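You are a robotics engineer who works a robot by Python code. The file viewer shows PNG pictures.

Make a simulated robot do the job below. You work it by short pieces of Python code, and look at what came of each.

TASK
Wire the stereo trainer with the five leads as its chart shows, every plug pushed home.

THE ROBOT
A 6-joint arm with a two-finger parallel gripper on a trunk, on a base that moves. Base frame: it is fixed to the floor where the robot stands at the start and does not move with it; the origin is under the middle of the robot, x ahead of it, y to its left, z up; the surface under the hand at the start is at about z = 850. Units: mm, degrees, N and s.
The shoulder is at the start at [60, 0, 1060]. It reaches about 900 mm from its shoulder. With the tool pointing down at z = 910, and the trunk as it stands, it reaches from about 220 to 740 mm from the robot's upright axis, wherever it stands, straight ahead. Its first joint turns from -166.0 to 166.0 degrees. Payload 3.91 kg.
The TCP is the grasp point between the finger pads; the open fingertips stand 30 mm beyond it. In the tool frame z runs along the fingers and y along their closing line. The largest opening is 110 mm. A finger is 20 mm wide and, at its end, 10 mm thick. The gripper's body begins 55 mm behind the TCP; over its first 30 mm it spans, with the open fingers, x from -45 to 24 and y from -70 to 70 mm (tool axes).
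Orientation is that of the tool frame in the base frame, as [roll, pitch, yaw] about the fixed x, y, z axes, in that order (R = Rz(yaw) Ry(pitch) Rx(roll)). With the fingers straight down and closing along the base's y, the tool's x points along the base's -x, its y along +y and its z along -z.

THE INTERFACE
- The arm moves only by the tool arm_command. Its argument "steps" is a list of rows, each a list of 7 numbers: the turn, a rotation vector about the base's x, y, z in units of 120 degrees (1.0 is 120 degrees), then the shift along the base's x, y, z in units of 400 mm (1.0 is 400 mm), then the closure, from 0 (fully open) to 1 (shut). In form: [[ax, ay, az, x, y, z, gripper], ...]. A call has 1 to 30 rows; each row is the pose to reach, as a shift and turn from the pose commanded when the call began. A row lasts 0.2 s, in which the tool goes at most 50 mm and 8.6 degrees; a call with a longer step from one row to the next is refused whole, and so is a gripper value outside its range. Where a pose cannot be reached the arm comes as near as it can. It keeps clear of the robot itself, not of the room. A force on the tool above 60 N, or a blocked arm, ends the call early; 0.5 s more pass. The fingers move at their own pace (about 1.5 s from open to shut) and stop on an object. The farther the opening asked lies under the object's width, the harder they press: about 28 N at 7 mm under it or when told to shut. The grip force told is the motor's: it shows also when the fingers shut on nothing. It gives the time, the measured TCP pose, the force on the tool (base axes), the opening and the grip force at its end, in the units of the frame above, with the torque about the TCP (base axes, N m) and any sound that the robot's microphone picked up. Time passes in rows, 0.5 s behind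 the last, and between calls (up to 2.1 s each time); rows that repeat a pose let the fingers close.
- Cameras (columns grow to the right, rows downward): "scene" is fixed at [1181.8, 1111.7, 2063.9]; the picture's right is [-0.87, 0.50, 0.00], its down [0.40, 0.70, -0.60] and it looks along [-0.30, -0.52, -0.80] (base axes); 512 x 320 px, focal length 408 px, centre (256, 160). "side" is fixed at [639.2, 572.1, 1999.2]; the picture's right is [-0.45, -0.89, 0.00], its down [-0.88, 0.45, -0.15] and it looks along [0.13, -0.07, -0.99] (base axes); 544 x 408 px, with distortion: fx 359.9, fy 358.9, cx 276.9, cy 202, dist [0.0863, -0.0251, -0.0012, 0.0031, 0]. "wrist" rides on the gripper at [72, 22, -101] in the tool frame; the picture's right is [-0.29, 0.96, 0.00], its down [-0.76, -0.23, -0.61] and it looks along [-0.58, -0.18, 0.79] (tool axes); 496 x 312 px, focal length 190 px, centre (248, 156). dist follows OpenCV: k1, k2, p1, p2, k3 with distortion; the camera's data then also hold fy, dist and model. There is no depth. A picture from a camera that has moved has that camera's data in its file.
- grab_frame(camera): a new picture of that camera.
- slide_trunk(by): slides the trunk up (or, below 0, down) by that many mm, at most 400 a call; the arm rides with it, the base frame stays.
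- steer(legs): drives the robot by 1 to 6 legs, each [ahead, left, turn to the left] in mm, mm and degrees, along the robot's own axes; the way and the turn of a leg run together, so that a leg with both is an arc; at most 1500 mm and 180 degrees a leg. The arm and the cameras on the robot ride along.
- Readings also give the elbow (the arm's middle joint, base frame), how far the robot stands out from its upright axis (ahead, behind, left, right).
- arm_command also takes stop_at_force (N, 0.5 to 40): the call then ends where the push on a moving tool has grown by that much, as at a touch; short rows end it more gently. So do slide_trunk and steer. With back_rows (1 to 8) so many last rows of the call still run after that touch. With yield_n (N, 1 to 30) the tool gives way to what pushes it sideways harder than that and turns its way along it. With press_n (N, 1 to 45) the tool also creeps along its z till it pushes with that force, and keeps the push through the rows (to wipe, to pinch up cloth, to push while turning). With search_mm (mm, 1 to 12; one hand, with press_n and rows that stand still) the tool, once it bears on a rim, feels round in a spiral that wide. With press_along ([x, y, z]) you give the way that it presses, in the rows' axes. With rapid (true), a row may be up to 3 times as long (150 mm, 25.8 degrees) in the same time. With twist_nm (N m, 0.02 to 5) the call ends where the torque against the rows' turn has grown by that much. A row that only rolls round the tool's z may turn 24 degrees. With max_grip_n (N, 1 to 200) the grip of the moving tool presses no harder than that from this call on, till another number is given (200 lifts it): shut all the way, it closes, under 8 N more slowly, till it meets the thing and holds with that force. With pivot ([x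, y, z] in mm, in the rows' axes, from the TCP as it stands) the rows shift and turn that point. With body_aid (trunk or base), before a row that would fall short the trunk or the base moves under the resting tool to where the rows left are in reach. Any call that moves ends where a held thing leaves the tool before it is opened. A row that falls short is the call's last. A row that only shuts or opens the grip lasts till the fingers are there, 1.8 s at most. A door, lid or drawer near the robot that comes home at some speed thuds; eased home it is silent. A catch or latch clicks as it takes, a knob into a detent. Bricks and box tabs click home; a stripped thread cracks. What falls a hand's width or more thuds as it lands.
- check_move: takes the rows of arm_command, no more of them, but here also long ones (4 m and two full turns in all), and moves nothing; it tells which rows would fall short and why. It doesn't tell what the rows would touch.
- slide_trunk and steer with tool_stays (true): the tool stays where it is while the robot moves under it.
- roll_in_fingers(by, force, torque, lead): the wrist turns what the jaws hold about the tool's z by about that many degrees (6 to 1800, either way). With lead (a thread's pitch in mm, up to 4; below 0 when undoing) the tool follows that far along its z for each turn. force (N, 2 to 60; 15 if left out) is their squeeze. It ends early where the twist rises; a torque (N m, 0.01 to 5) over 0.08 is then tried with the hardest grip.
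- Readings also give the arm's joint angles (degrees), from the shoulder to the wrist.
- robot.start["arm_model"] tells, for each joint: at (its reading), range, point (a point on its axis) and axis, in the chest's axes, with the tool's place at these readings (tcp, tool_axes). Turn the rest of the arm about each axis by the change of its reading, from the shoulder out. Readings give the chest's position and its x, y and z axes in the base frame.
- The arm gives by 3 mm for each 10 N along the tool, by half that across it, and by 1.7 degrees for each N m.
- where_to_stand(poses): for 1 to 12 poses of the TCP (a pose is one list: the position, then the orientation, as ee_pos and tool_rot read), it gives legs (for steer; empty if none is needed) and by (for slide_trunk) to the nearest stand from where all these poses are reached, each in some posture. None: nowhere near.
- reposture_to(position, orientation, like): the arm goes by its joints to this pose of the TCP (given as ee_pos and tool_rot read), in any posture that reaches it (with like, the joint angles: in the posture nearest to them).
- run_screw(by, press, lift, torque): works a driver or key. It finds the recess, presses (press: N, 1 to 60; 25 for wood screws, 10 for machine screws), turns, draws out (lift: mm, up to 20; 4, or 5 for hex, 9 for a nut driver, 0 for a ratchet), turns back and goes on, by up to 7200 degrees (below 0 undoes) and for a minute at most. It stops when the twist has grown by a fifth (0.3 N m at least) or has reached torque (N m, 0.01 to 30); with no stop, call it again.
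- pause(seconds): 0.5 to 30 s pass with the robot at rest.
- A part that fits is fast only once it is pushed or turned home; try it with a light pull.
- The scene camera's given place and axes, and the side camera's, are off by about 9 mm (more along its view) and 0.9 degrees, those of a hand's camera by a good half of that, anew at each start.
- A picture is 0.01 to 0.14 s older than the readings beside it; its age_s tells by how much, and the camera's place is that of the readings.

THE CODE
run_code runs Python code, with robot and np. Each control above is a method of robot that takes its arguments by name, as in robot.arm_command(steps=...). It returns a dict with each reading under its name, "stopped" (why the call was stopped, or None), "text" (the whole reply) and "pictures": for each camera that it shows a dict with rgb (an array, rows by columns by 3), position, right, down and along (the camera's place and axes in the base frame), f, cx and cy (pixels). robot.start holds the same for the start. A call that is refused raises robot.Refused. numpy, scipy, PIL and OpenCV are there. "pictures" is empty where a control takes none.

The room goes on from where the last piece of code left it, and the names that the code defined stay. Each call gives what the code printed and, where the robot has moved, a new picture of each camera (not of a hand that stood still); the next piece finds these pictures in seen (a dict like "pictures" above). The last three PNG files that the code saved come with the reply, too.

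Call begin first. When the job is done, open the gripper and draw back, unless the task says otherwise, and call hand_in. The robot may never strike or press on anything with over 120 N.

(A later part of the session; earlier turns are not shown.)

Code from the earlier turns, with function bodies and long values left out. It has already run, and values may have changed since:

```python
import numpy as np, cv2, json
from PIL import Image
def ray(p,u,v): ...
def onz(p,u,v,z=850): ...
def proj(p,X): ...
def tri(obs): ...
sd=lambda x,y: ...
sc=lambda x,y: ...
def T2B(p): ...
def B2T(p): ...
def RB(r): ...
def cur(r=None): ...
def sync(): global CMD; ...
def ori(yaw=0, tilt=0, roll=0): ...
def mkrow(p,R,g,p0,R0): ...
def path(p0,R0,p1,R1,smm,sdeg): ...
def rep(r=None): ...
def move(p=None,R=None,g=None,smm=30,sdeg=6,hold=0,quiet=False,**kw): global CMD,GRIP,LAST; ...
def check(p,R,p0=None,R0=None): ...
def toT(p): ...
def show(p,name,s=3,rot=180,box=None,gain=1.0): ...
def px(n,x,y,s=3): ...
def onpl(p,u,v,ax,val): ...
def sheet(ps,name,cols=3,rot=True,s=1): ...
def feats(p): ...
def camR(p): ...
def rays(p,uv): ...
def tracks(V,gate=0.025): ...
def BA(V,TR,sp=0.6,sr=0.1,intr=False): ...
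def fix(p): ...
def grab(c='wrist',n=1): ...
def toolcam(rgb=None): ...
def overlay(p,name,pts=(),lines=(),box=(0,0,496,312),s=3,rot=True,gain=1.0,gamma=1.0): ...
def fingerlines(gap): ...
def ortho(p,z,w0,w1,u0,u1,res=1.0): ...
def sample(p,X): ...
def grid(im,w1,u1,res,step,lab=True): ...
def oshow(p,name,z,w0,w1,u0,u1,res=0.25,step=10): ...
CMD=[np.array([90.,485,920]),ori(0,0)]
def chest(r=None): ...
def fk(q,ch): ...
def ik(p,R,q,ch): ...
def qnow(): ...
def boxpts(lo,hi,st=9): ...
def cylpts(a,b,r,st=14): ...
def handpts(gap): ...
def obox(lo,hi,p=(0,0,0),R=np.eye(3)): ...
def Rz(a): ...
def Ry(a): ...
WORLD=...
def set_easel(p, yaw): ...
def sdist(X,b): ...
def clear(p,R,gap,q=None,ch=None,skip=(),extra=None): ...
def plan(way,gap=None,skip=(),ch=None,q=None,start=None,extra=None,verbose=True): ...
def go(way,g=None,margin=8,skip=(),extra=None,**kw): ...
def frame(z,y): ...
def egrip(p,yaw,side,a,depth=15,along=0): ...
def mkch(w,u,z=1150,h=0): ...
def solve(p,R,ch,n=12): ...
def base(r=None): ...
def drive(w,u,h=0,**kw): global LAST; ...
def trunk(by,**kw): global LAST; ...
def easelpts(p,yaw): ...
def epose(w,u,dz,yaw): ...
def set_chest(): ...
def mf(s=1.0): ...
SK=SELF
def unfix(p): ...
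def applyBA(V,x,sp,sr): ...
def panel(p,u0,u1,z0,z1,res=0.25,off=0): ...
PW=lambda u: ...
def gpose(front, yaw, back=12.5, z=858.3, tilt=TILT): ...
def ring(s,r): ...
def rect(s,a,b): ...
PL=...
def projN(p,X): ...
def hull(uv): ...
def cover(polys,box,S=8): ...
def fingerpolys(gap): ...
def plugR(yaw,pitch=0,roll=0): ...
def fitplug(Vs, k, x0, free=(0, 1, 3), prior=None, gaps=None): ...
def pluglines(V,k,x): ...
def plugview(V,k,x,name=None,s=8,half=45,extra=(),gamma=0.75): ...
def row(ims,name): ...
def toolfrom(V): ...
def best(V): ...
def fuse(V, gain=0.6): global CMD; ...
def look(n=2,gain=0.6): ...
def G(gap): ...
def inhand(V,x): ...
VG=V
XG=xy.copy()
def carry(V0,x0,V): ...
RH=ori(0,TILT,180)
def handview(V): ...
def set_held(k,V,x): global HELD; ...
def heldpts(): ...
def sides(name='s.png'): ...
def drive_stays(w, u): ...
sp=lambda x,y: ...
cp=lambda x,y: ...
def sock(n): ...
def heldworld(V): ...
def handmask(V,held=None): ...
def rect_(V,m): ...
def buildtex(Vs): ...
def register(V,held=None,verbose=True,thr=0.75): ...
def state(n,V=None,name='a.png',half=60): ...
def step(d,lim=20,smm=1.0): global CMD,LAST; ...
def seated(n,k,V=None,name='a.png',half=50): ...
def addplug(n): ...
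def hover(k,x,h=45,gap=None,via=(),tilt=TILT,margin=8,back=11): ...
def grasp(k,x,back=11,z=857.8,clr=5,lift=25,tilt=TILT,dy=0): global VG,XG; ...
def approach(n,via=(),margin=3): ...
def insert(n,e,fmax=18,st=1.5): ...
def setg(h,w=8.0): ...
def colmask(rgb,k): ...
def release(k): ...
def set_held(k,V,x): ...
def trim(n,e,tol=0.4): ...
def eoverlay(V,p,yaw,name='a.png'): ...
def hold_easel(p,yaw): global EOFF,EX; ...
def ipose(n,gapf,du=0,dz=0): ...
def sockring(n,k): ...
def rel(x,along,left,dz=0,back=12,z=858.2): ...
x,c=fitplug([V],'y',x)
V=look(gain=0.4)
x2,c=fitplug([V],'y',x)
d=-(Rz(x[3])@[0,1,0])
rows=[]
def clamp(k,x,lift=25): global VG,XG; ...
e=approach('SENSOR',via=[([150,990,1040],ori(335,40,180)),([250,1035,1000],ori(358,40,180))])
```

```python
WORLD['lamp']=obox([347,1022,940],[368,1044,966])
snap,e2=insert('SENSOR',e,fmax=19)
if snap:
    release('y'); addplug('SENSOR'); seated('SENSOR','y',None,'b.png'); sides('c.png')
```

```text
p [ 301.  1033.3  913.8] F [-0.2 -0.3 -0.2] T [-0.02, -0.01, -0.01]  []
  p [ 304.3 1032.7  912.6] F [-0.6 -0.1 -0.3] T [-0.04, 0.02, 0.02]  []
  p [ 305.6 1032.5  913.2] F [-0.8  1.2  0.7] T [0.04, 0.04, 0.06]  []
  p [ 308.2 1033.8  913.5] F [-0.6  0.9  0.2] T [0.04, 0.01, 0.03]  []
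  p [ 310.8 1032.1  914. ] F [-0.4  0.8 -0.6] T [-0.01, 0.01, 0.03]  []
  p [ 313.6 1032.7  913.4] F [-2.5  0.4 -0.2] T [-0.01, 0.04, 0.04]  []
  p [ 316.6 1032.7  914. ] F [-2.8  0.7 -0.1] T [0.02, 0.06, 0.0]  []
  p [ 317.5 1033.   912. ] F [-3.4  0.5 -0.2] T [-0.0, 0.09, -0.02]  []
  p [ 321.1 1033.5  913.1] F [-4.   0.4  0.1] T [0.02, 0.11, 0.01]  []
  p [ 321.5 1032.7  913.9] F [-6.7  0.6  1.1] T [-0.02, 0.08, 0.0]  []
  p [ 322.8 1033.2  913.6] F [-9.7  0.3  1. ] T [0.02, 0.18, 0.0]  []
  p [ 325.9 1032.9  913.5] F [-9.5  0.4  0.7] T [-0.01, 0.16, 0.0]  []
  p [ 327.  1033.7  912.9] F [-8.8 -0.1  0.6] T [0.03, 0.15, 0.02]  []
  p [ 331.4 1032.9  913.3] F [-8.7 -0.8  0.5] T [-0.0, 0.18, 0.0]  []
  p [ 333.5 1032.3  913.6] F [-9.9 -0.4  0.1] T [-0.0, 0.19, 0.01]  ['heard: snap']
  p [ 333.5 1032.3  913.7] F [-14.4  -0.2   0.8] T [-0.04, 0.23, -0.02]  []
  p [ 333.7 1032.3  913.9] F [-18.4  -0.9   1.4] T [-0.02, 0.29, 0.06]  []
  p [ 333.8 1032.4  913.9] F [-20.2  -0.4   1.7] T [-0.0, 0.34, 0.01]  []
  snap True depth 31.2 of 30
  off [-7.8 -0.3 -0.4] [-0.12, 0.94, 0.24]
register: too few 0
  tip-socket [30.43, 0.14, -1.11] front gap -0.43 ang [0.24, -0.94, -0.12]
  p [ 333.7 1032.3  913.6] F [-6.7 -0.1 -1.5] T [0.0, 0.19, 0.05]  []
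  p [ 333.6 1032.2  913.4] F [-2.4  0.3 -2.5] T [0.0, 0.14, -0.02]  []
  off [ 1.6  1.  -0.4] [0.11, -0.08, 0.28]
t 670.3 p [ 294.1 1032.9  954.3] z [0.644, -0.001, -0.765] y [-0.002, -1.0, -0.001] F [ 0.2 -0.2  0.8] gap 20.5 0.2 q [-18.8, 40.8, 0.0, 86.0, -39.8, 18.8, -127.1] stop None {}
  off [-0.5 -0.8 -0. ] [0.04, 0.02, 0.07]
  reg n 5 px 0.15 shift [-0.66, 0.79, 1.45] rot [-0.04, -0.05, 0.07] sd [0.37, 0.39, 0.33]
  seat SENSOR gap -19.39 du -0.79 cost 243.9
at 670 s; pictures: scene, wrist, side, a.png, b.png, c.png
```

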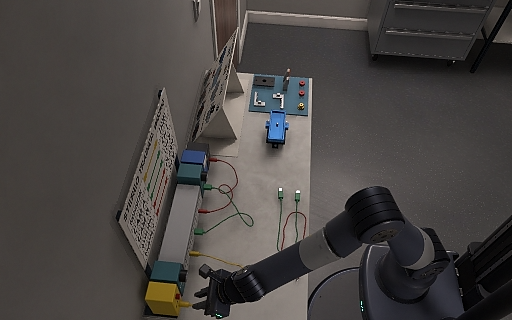

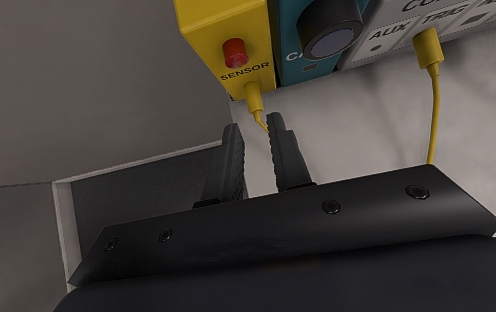

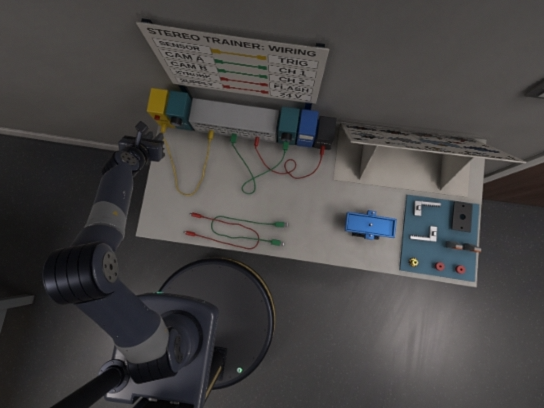

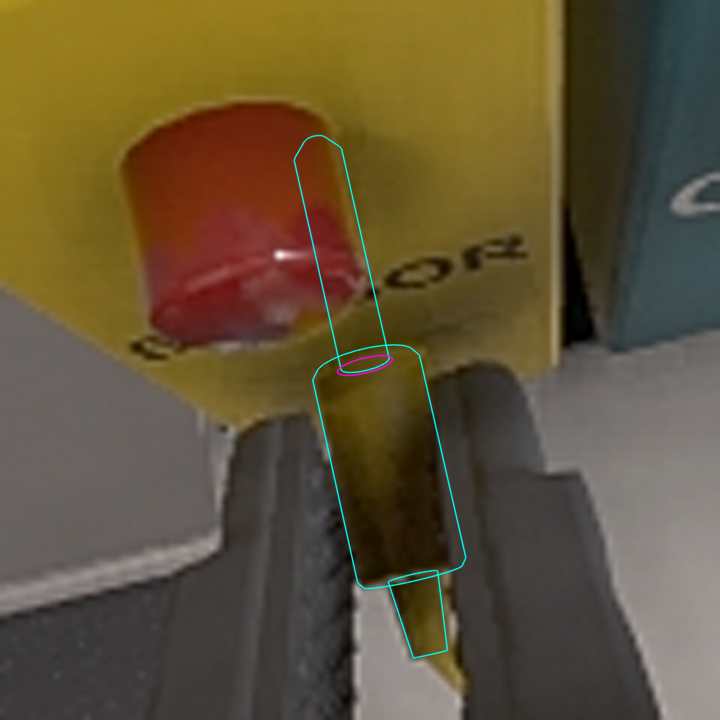

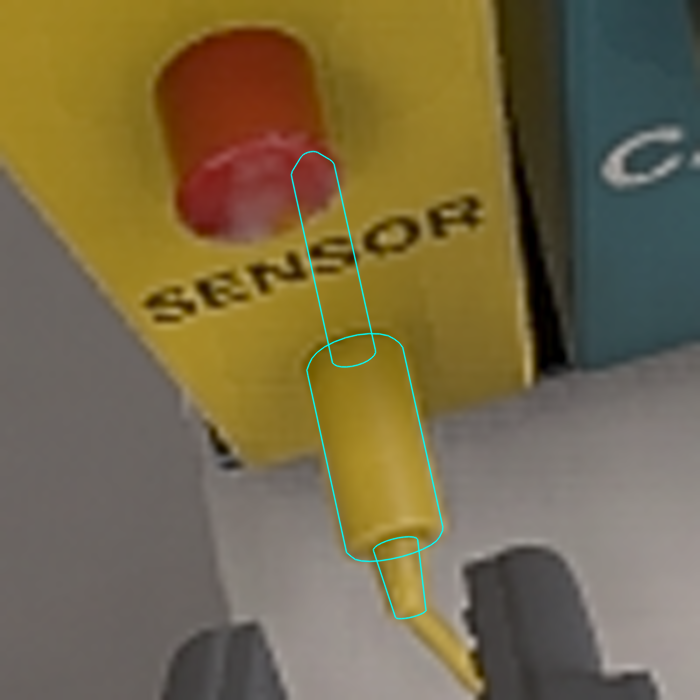

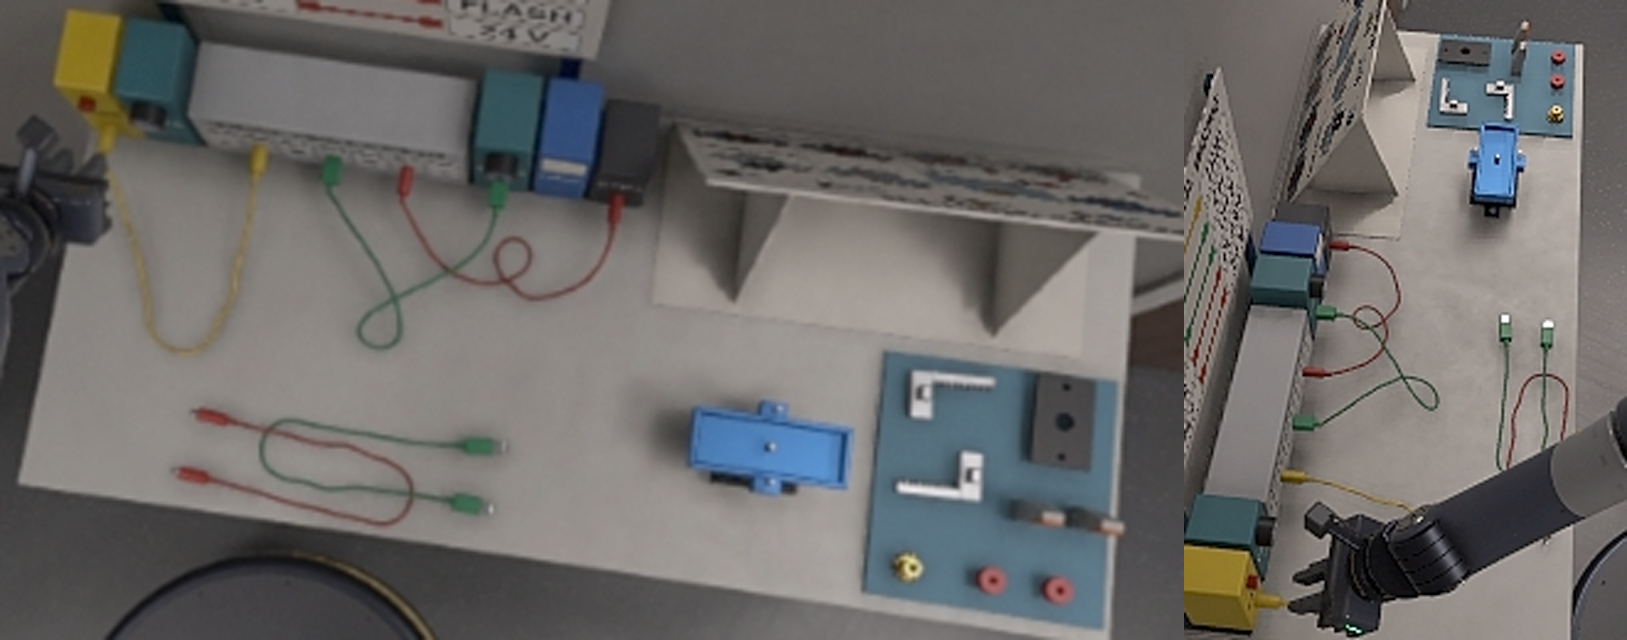

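```python
go([([230,1010,1060],ori(335,35,180)),([150,900,1080],ori(280,30,180))],skip=SK)
drive(-345,630); set_chest()
x=hover('g',[40,613,856,269],via=[([70,650,1020],ori(270,35,180))])
```

```text
plan: clear [('fingers', 'lamp', 33), ('fingers', 'lensA', 36), ('fingers', 'pSENSOR', 46)] limit 37 err 0.3 q [-16.   23.6  84.  -30.6  77.7 -76. ]
t 674.4 p [ 150.2  901.3 1079.9] z [0.089, -0.487, -0.869] y [-0.985, -0.173, -0.005] F [ 0.1  0.1 -0.6] gap 20.5 0.0 q [-15.9, 23.3, 0.0, 84.1, -30.3, 77.5, -76.1] stop None {}
base [-347.5  623.4   -0.5] None
t 676.3 p [ 144.9  646.3 1080.3] z [0.088, -0.489, -0.868] y [-0.986, -0.169, -0.005] F [-0.7 -0.4  0.2] gap 20.5 0.0 q [-16.0, 23.2, 0.0, 84.2, -30.4, 77.5, -76.0] stop None {}
plan: clear [('fingers', 'table', 47), ('body', 'table', 89), ('wrist', 'table', 125)] limit 38 err 0.3 q [-24.3  32.7 108.4 -40.1  64.7 -39. ]
t 679.2 p [ 41.5 641.1 925. ] z [-0.01, -0.641, -0.767] y [-1.0, 0.016, -0.0] F [0.3 0.3 0.1] gap 34.2 0.1 q [-23.9, 32.5, 0.0, 108.8, -40.4, 64.1, -39.1] stop None {'mean force': [-0.15, -0.2, -0.05]}
  off [ 0.9 -2.6 -0.1] [0.2, -0.05, 0.1]
  plug [ 40.3 613.6 856.  267.7   0.    0. ] 3.8
at 679 s; pictures: scene, wrist, side, a.png
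```

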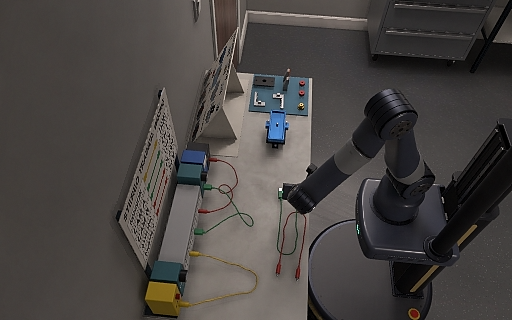

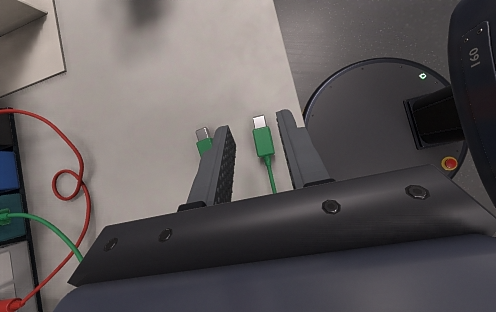

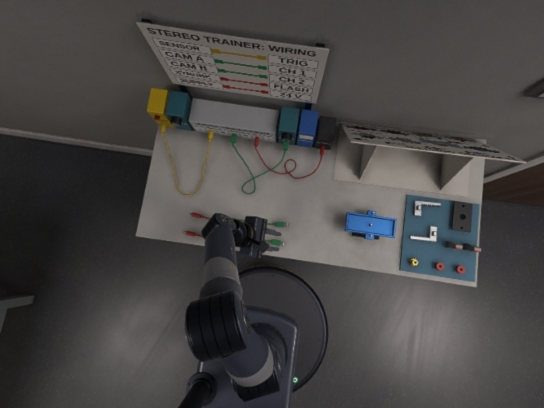

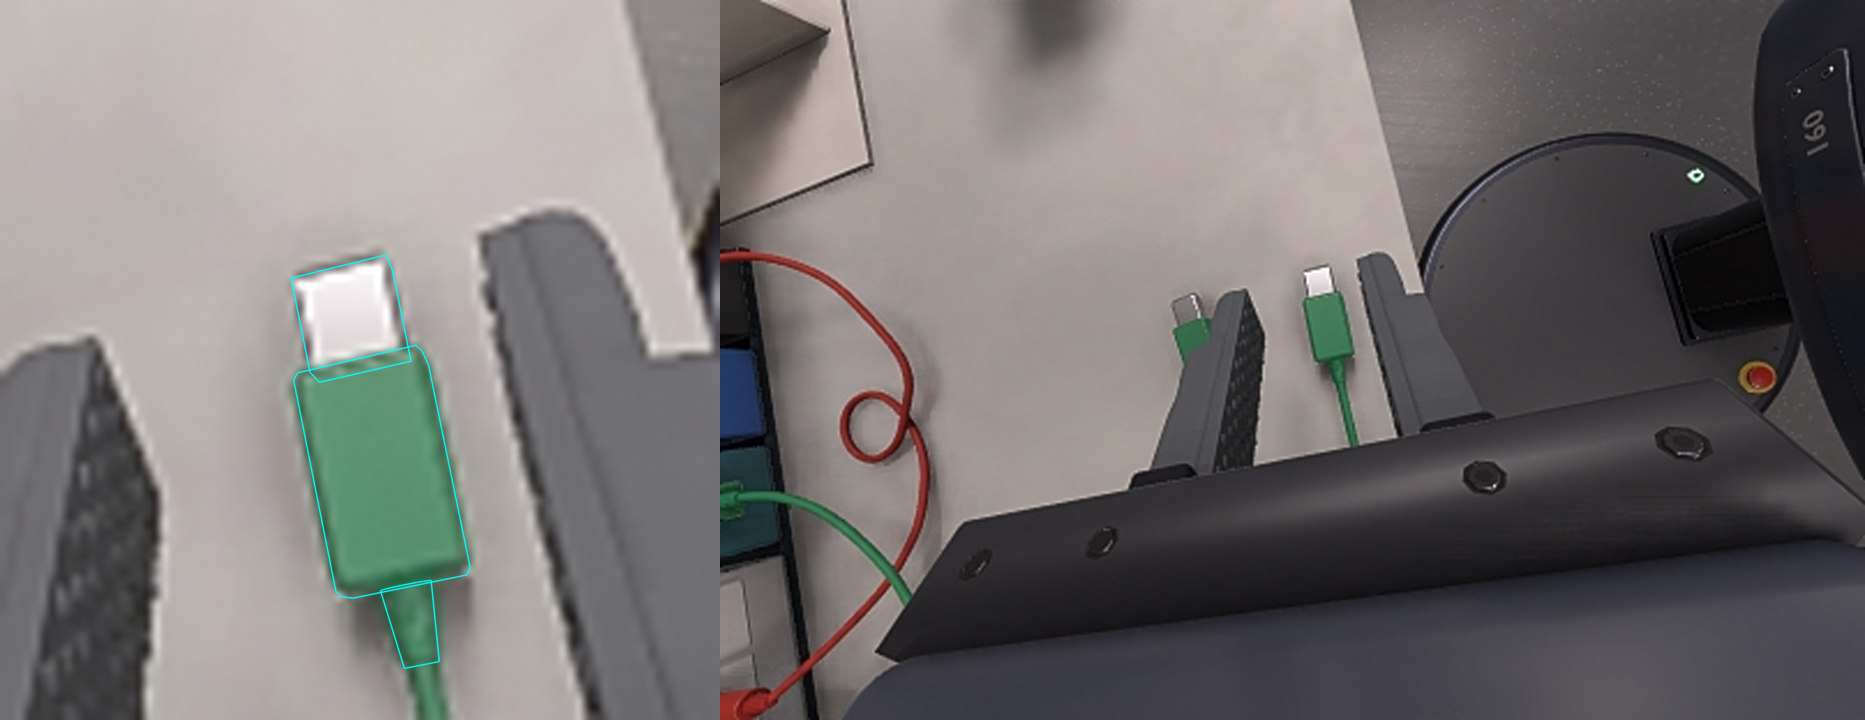

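```python
assert np.hypot(x[0]-40,x[1]-613)<6 and abs(x[3]-269)<8
grasp('g',x,back=10.5,z=858.0)
```

```text
plan: clear [('fingers', 'table', 21), ('body', 'table', 63), ('wrist', 'table', 99)] limit 44 err 0.3 q [-24.1  37.  108.2 -40.9  62.  -35.5]
t 680.2 p [ 41.8 644.4 900.5] z [-0.025, -0.64, -0.768] y [-0.999, 0.038, -0.0] F [-0.2 -0.1 -0.2] gap 25.3 0.1 q [-24.1, 37.0, 0.0, 108.3, -40.9, 61.8, -35.4] stop None {'mean force': [0.2, -0.06, -0.2]}
  off [-0.4  0.3  0.7] [0.13, -0.03, 0.06]
  plug [ 39.5 613.6 856.  267.5   0.    0. ] 5.6
t 683.0 p [ 41.2 644.4 880.5] z [-0.029, -0.642, -0.766] y [-0.999, 0.045, 0.0] F [ 0.1 -0.5  0.4] gap 21.5 0.1 q [-24.1, 40.0, 0.0, 108.3, -41.7, 59.9, -33.0] stop None {'mean force': [-0.02, -0.27, 0.06]}
  off [ 0.6 -0.1  0.4] [-0.05, -0.02, -0.12]
t 684.8 p [ 40.8 644.1 880.3] z [-0.031, -0.643, -0.765] y [-0.999, 0.046, 0.001] F [-0.2  0.1  0.8] gap 15.9 27.1 q [-24.1, 40.1, 0.0, 108.3, -41.8, 59.9, -32.9] stop None {'mean force': [0.25, 0.16, 0.48]}
  off [ 0.2 -0.4  0.1] [-0.13, 0.04, -0.15]
  z [881.3 881.1 881. ]
held [ 29.7   0.6 -25.2   0.    0.    0. ] 4.1
t 686.2 p [ 38.6 644.  905.3] z [-0.031, -0.643, -0.765] y [-0.999, 0.046, 0.001] F [-0.4  0.7 -1. ] gap 15.9 27.9 q [-24.2, 36.1, 0.0, 108.4, -40.3, 62.8, -35.9] stop None {}
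  off [-1.1  0.2  0.2] [-0.09, 0.04, -0.13]
at 686 s; pictures: scene, wrist, side, a.png
```

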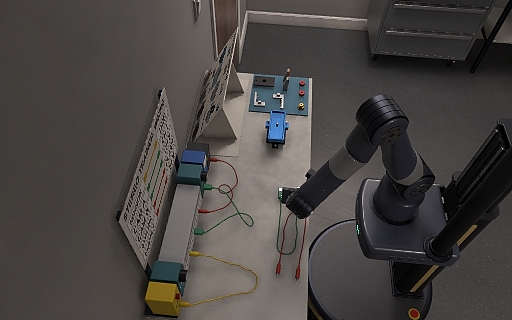

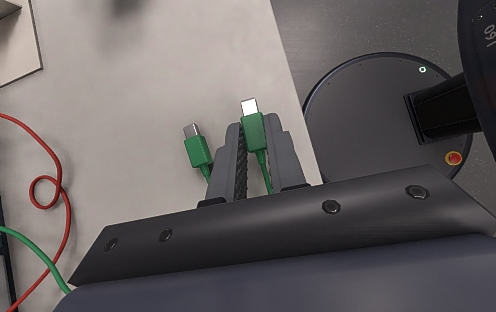

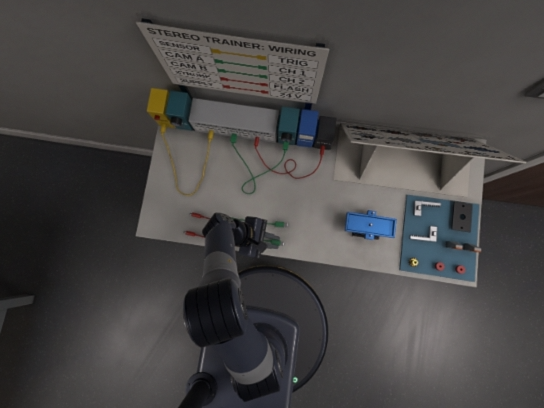

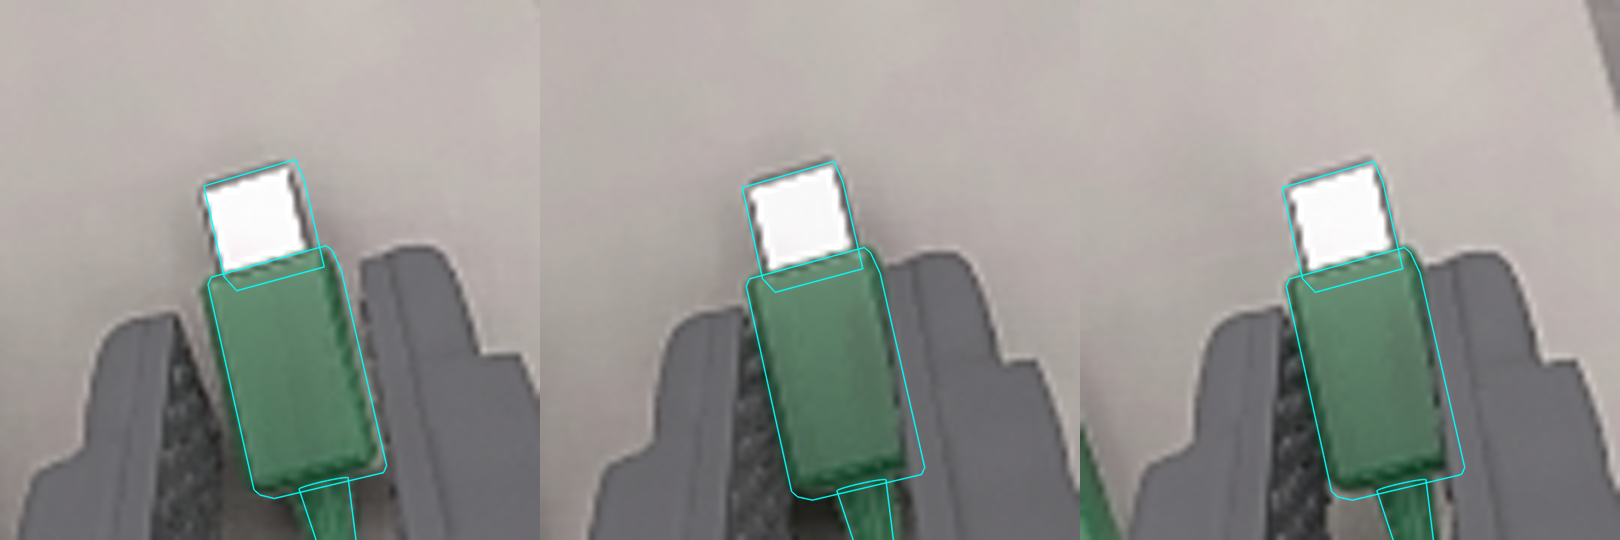

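```python
import inspect
print(HELD)
sides('a.png')
```

```text
{'k': 'g', 'x': array([ 29.7,   0.9, -25.2,   0. ,   0. ,   0. ])}
at 686 s; pictures: a.png
```

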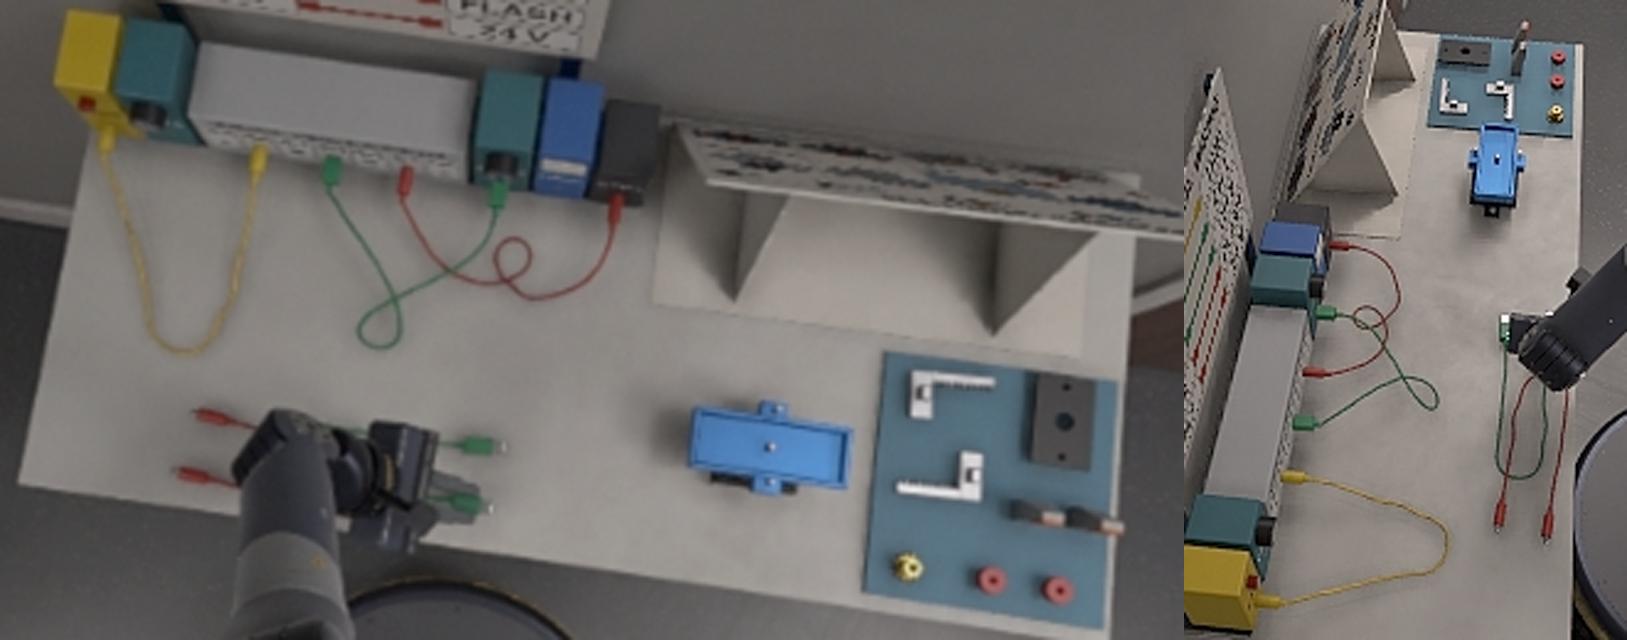

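```python
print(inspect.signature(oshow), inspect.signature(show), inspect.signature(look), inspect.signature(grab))
b=grab('scene')
A=cv2.resize(b['rgb'][170:300,255:335],None,fx=7,fy=7,interpolation=cv2.INTER_CUBIC)
Image.fromarray(A).save('a.png')
oshow(b,'b.png',852,-20,250,560,1000,0.4)
V=look(); Image.fromarray(cv2.resize(V['rgb'],None,fx=3,fy=3,interpolation=cv2.INTER_CUBIC)).save('c.png')
print(cur(), CMD)
```

```text
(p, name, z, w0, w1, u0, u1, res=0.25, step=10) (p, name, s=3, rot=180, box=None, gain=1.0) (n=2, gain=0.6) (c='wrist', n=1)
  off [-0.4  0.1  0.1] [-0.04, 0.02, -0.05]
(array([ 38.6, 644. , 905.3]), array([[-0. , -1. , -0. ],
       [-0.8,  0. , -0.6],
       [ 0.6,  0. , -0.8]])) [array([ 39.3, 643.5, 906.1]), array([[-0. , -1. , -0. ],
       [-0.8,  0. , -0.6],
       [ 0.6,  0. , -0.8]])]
at 686 s; pictures: a.png, b.png, c.png
```

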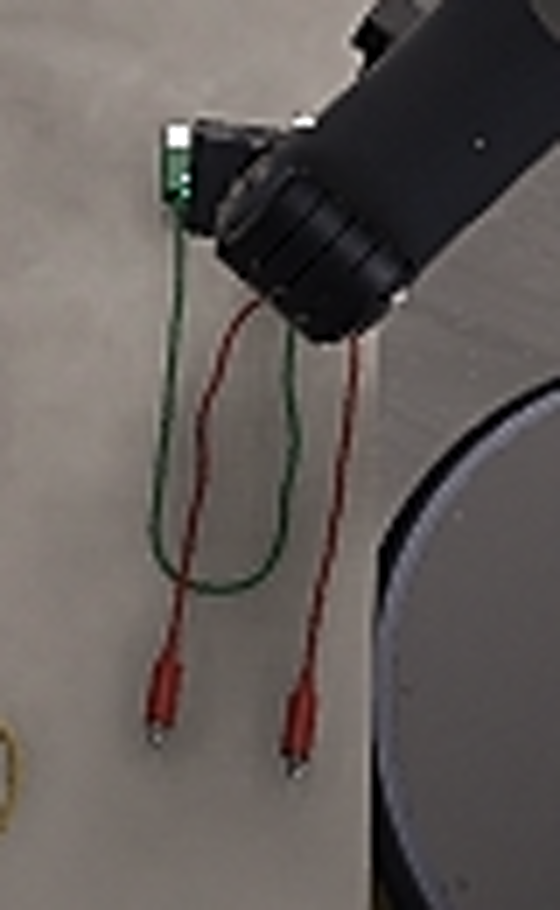

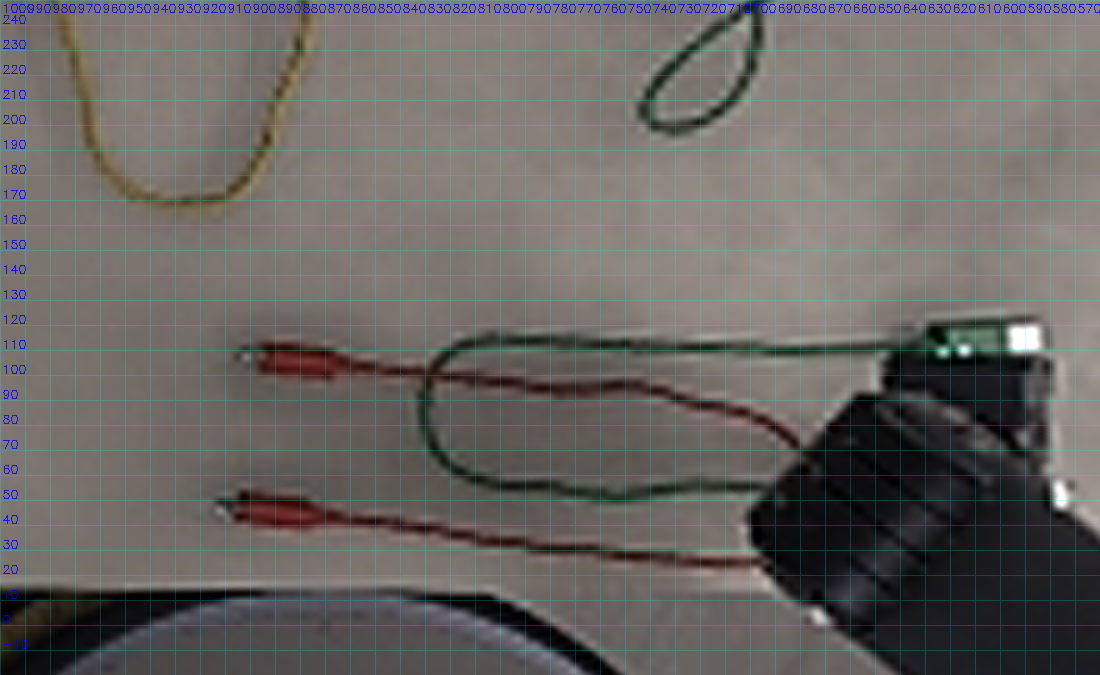

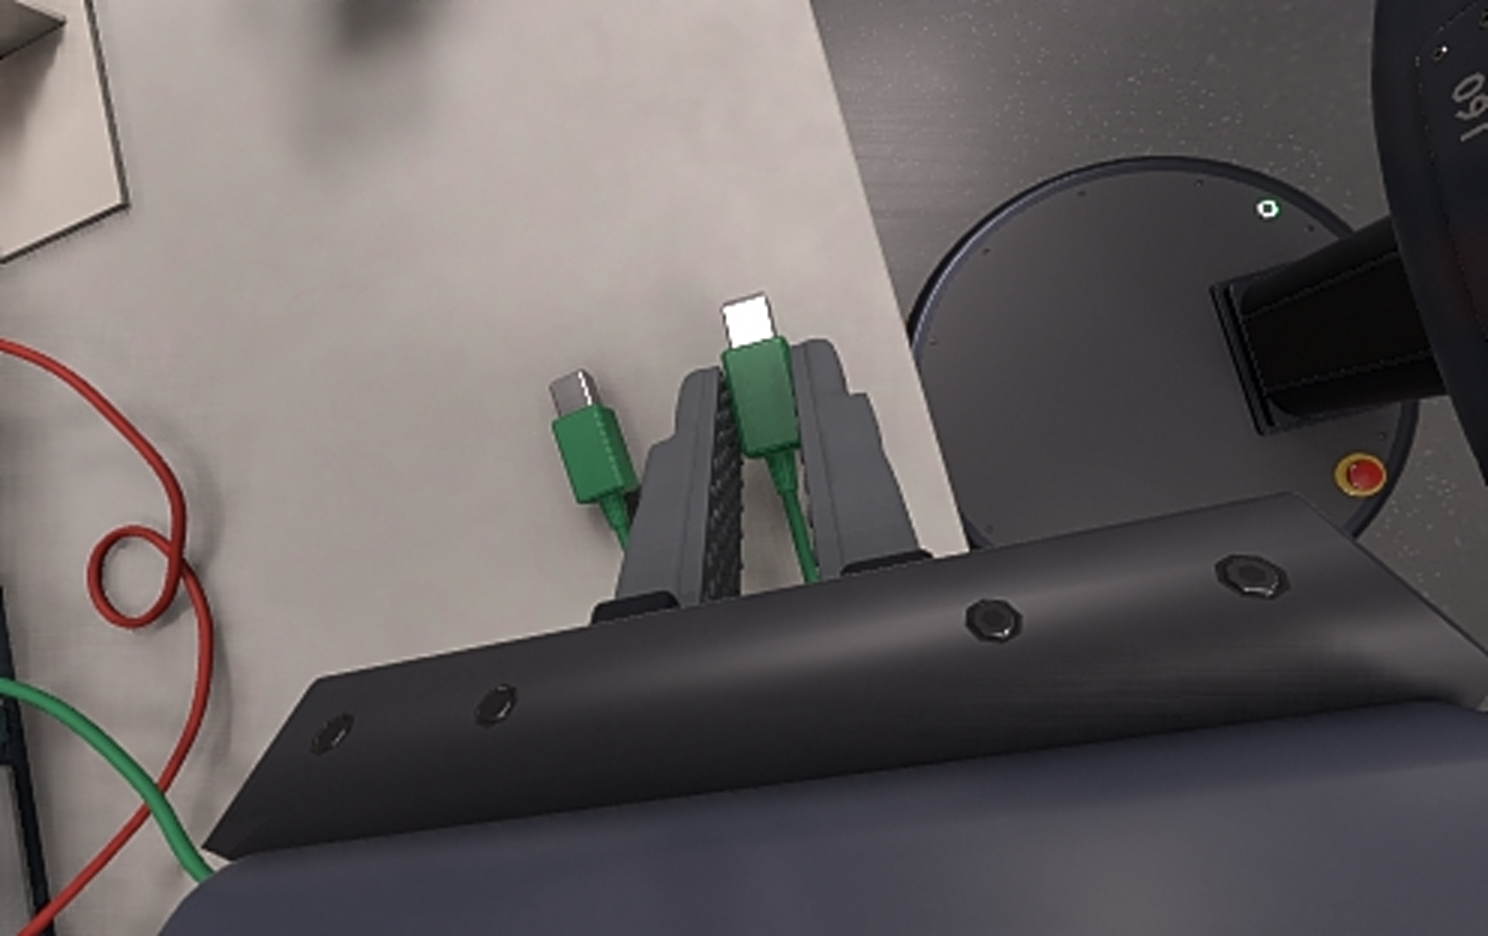

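```python
R0=ori(267.5,40,180)
print(SK)
plan([([50,680,980],R0),([80,800,1000],R0),([110,880,1000],R0)],skip=SK,extra=heldpts(),verbose=2)
plan([([50,680,980],R0),([80,800,1000],R0),([110,880,1000],R0),([200,900,1000],ori(310,40,180)),([250,800,980],ori(360,40,180))],skip=SK,extra=heldpts(),verbose=2)
print(ipose('CH1',20))
```

```text
(('upper', 'chest'), ('upper', 'shoulder'), ('fore', 'shoulder'))
   q [-28.5  28.6 101.3 -34.7  76.1 -42.9]
   q [-39.6  37.8  81.4 -28.7  89.9 -40.7]
   q [-44.   48.2  62.9 -26.8  98.9 -40.9]
plan: clear [('held', 'table', 37), ('fingers', 'table', 39), ('body', 'table', 82)] limit 16 err 0.3 q [-44.   48.2  62.9 -26.8  98.9 -40.9]
   q [-28.5  28.6 101.3 -34.7  76.1 -42.9]
   q [-39.6  37.8  81.4 -28.7  89.9 -40.7]
   q [-44.   48.2  62.9 -26.8  98.9 -40.9]
   q [-43.2  47.1  65.  -41.7  75.  -73.3]
   q [ -23.3   34.7   91.   -42.2   21.9 -122. ]
plan: clear [('held', 'table', 37), ('fingers', 'table', 39), ('held', 'pCH2', 61)] limit 16 err 0.3 q [ -23.3   34.7   91.   -42.2   21.9 -122. ]
(array([313.7, 768.5, 915.9]), array([[ 0.8, -0. ,  0.6],
       [-0. , -1. , -0. ],
       [ 0.6,  0. , -0.8]]))
at 686 s; pictures: none, as the robot has not moved
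```

```python
go([([50,690,975],R0),([75,790,990],R0)],skip=SK,extra=heldpts(),smm=9,sdeg=3,hold=2)
def scn(name='b.png'):
    b=grab('scene')
    A=cv2.resize(b['rgb'][130:320,170:340],None,fx=5,fy=5,interpolation=cv2.INTER_CUBIC)
    Image.fromarray((255*(A/255.)**0.8).astype(np.uint8)).save(name); return b
sides('a.png'); scn()
```

```text
plan: clear [('held', 'table', 36), ('fingers', 'table', 38), ('body', 'table', 81)] limit 27 err 0.0 q [-39.   37.5  84.1 -29.   87.6 -40. ]
t 691.5 p [ 75.7 789.5 989.4] z [-0.031, -0.643, -0.765] y [-0.999, 0.046, 0.001] F [ 0.5  0.2 -0.3] gap 15.9 28.2 q [-38.9, 37.6, 0.0, 84.1, -29.0, 87.7, -40.0] stop None {'mean force': [-0.1, 0.06, 0.49]}
at 692 s; pictures: scene, wrist, side, a.png, b.png
```

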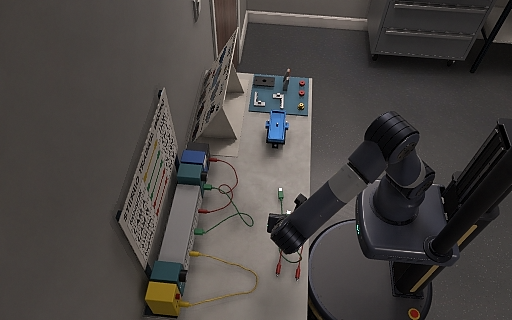

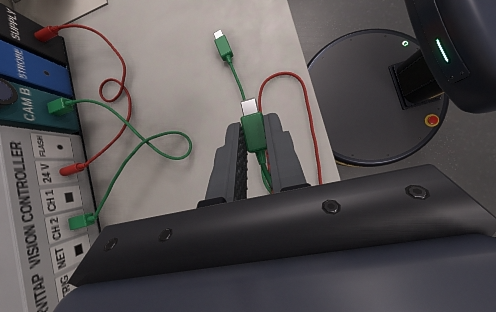

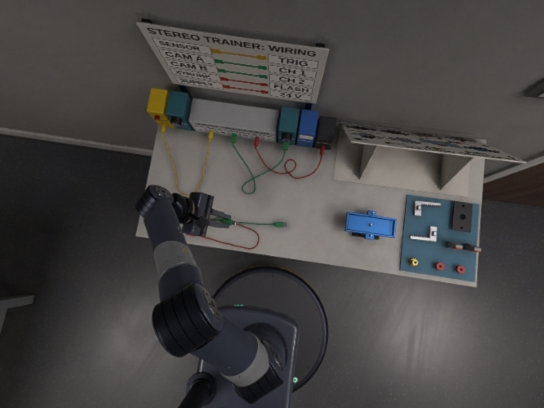

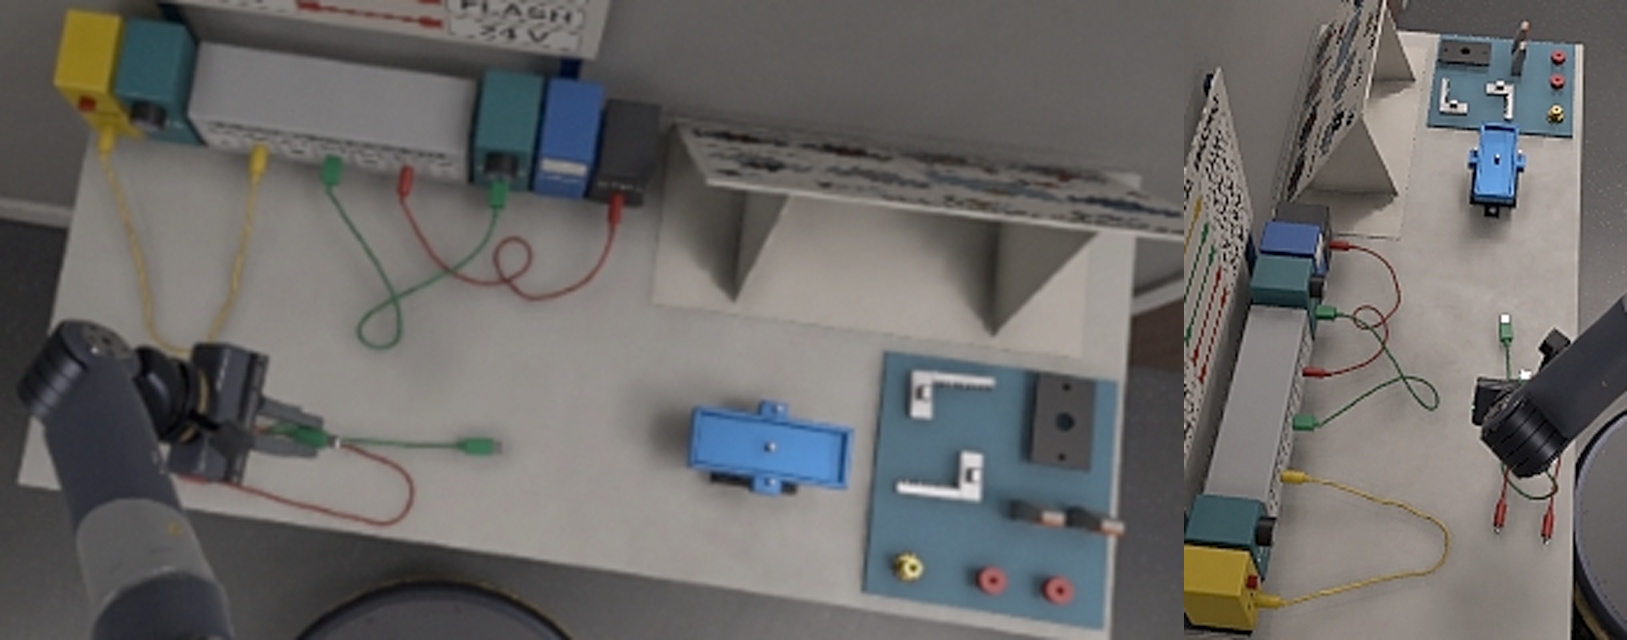

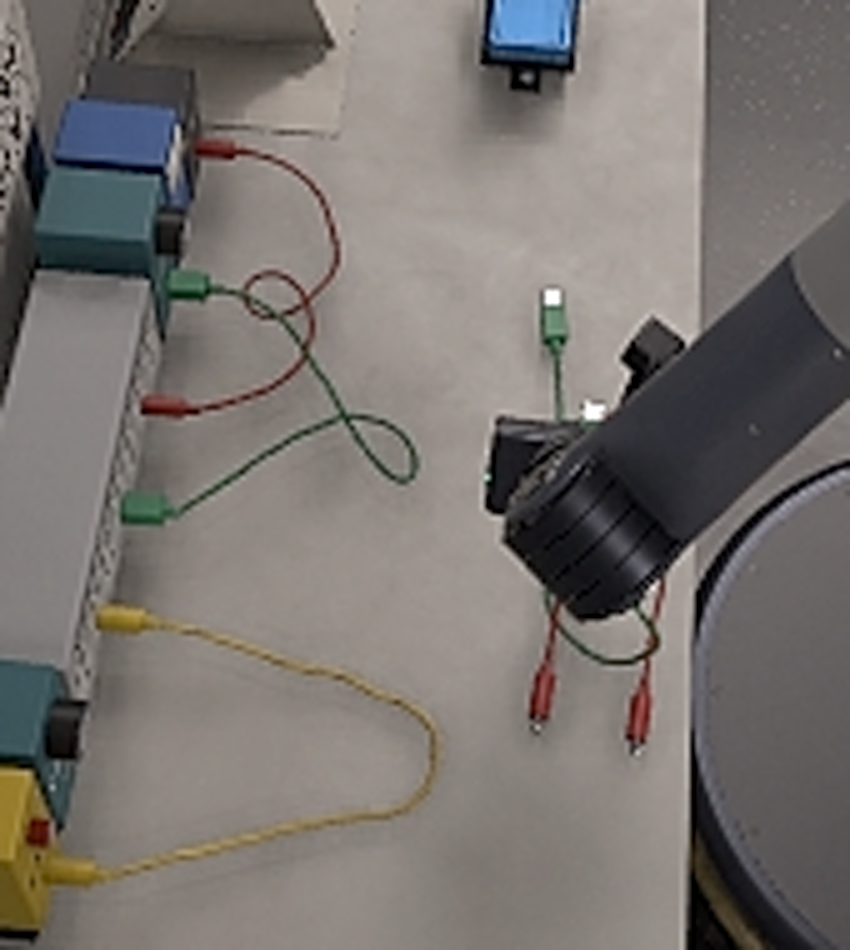

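```python
go([([105,880,995],R0),([125,915,1000],ori(275,40,180))],skip=SK,extra=heldpts(),smm=8,sdeg=3,hold=2)
sides('a.png'); scn()
```

```text
plan: clear [('held', 'table', 110), ('fingers', 'table', 111), ('body', 'table', 154)] limit 16 err 0.3 q [-46.7  51.6  56.6 -29.3  99.4 -46.3]
t 696.2 p [125.9 915.1 998.3] z [0.055, -0.642, -0.765] y [-0.996, -0.085, 0.0] F [ 0.5 -0.5 -0.3] gap 15.9 28.1 q [-46.5, 51.8, 0.0, 56.5, -29.4, 99.4, -46.4] stop None {'mean force': [0.47, -0.37, -0.18]}
at 696 s; pictures: scene, wrist, side, a.png, b.png
```

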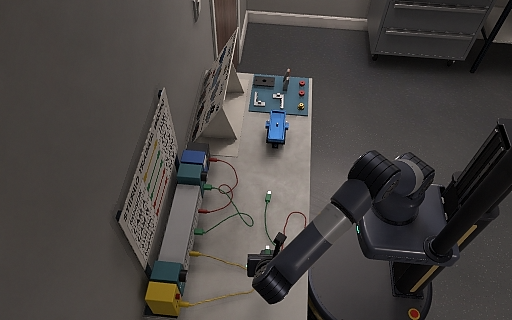

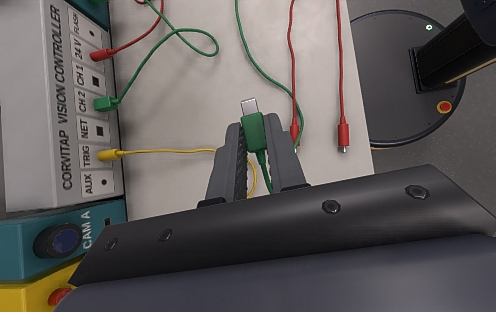

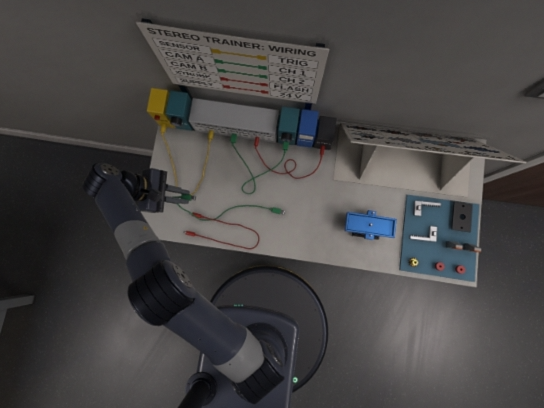

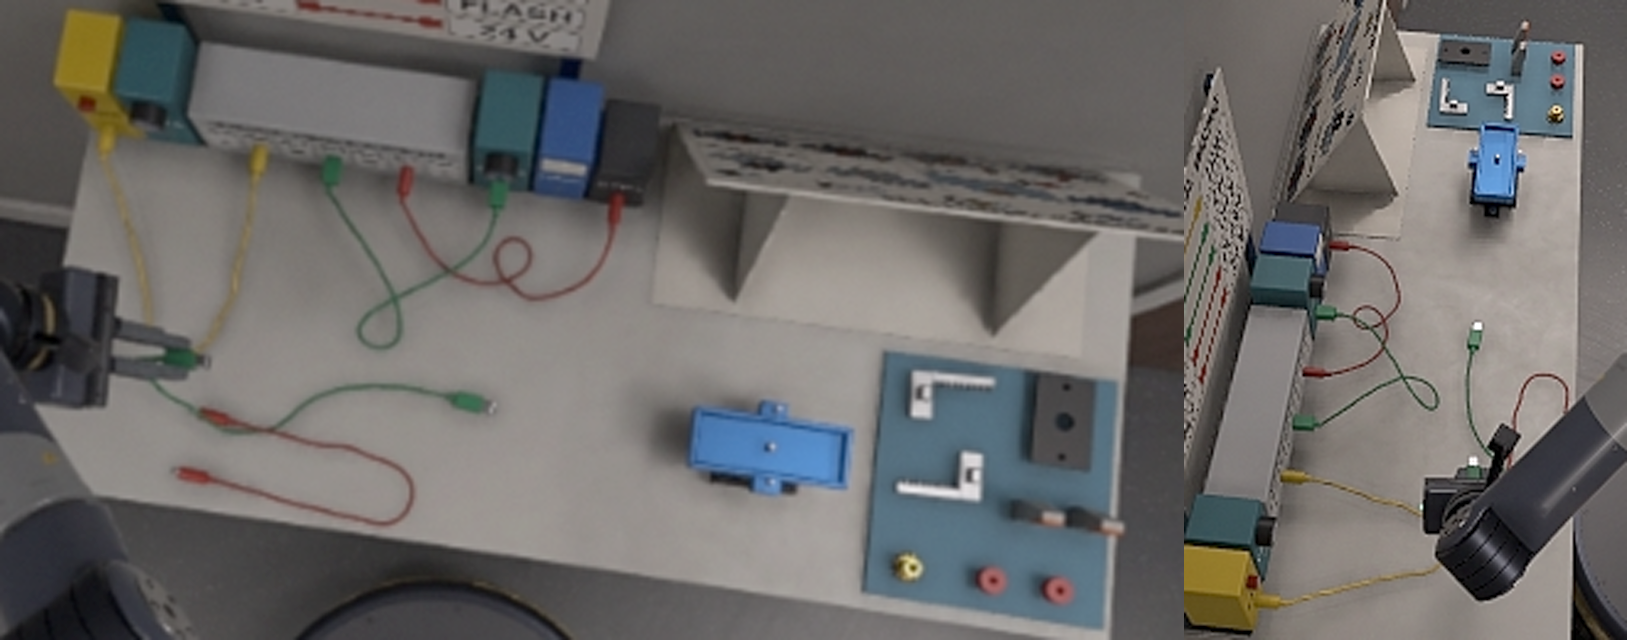

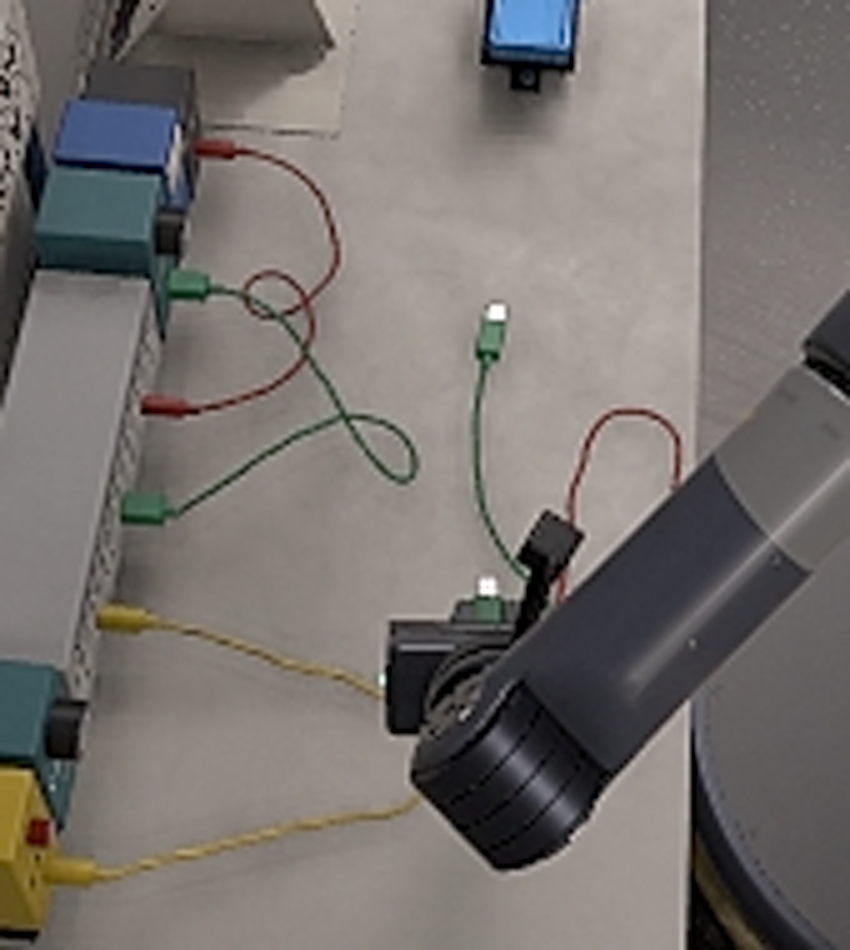

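```python
way=[([130,965,945],ori(280,40,180)),([215,965,945],ori(290,40,180))]
plan(way,skip=SK,extra=heldpts(),verbose=2)
go(way,skip=SK,extra=heldpts(),smm=8,sdeg=3,hold=2)
sides('a.png'); scn()
```

```text
q [-50.2  60.6  49.4 -29.8  97.1 -46.6]
   q [-45.6  67.7  35.3 -35.7  95.4 -62.3]
plan: clear [('held', 'table', 64), ('fingers', 'table', 66), ('body', 'lensA', 77)] limit 16 err 0.3 q [-45.6  67.7  35.3 -35.7  95.4 -62.3]
plan: clear [('held', 'table', 64), ('fingers', 'table', 66), ('body', 'lensA', 77)] limit 16 err 0.3 q [-45.6  67.7  35.3 -35.7  95.4 -62.3]
t 701.4 p [216.3 965.9 944.4] z [0.217, -0.606, -0.765] y [-0.94, -0.34, 0.003] F [ 0.7 -0.6 -0.3] gap 15.9 28.3 q [-45.6, 68.0, 0.0, 34.7, -35.7, 95.8, -62.4] stop None {'mean force': [0.05, -0.23, -0.33]}
at 702 s; pictures: scene, wrist, side, a.png, b.png
```

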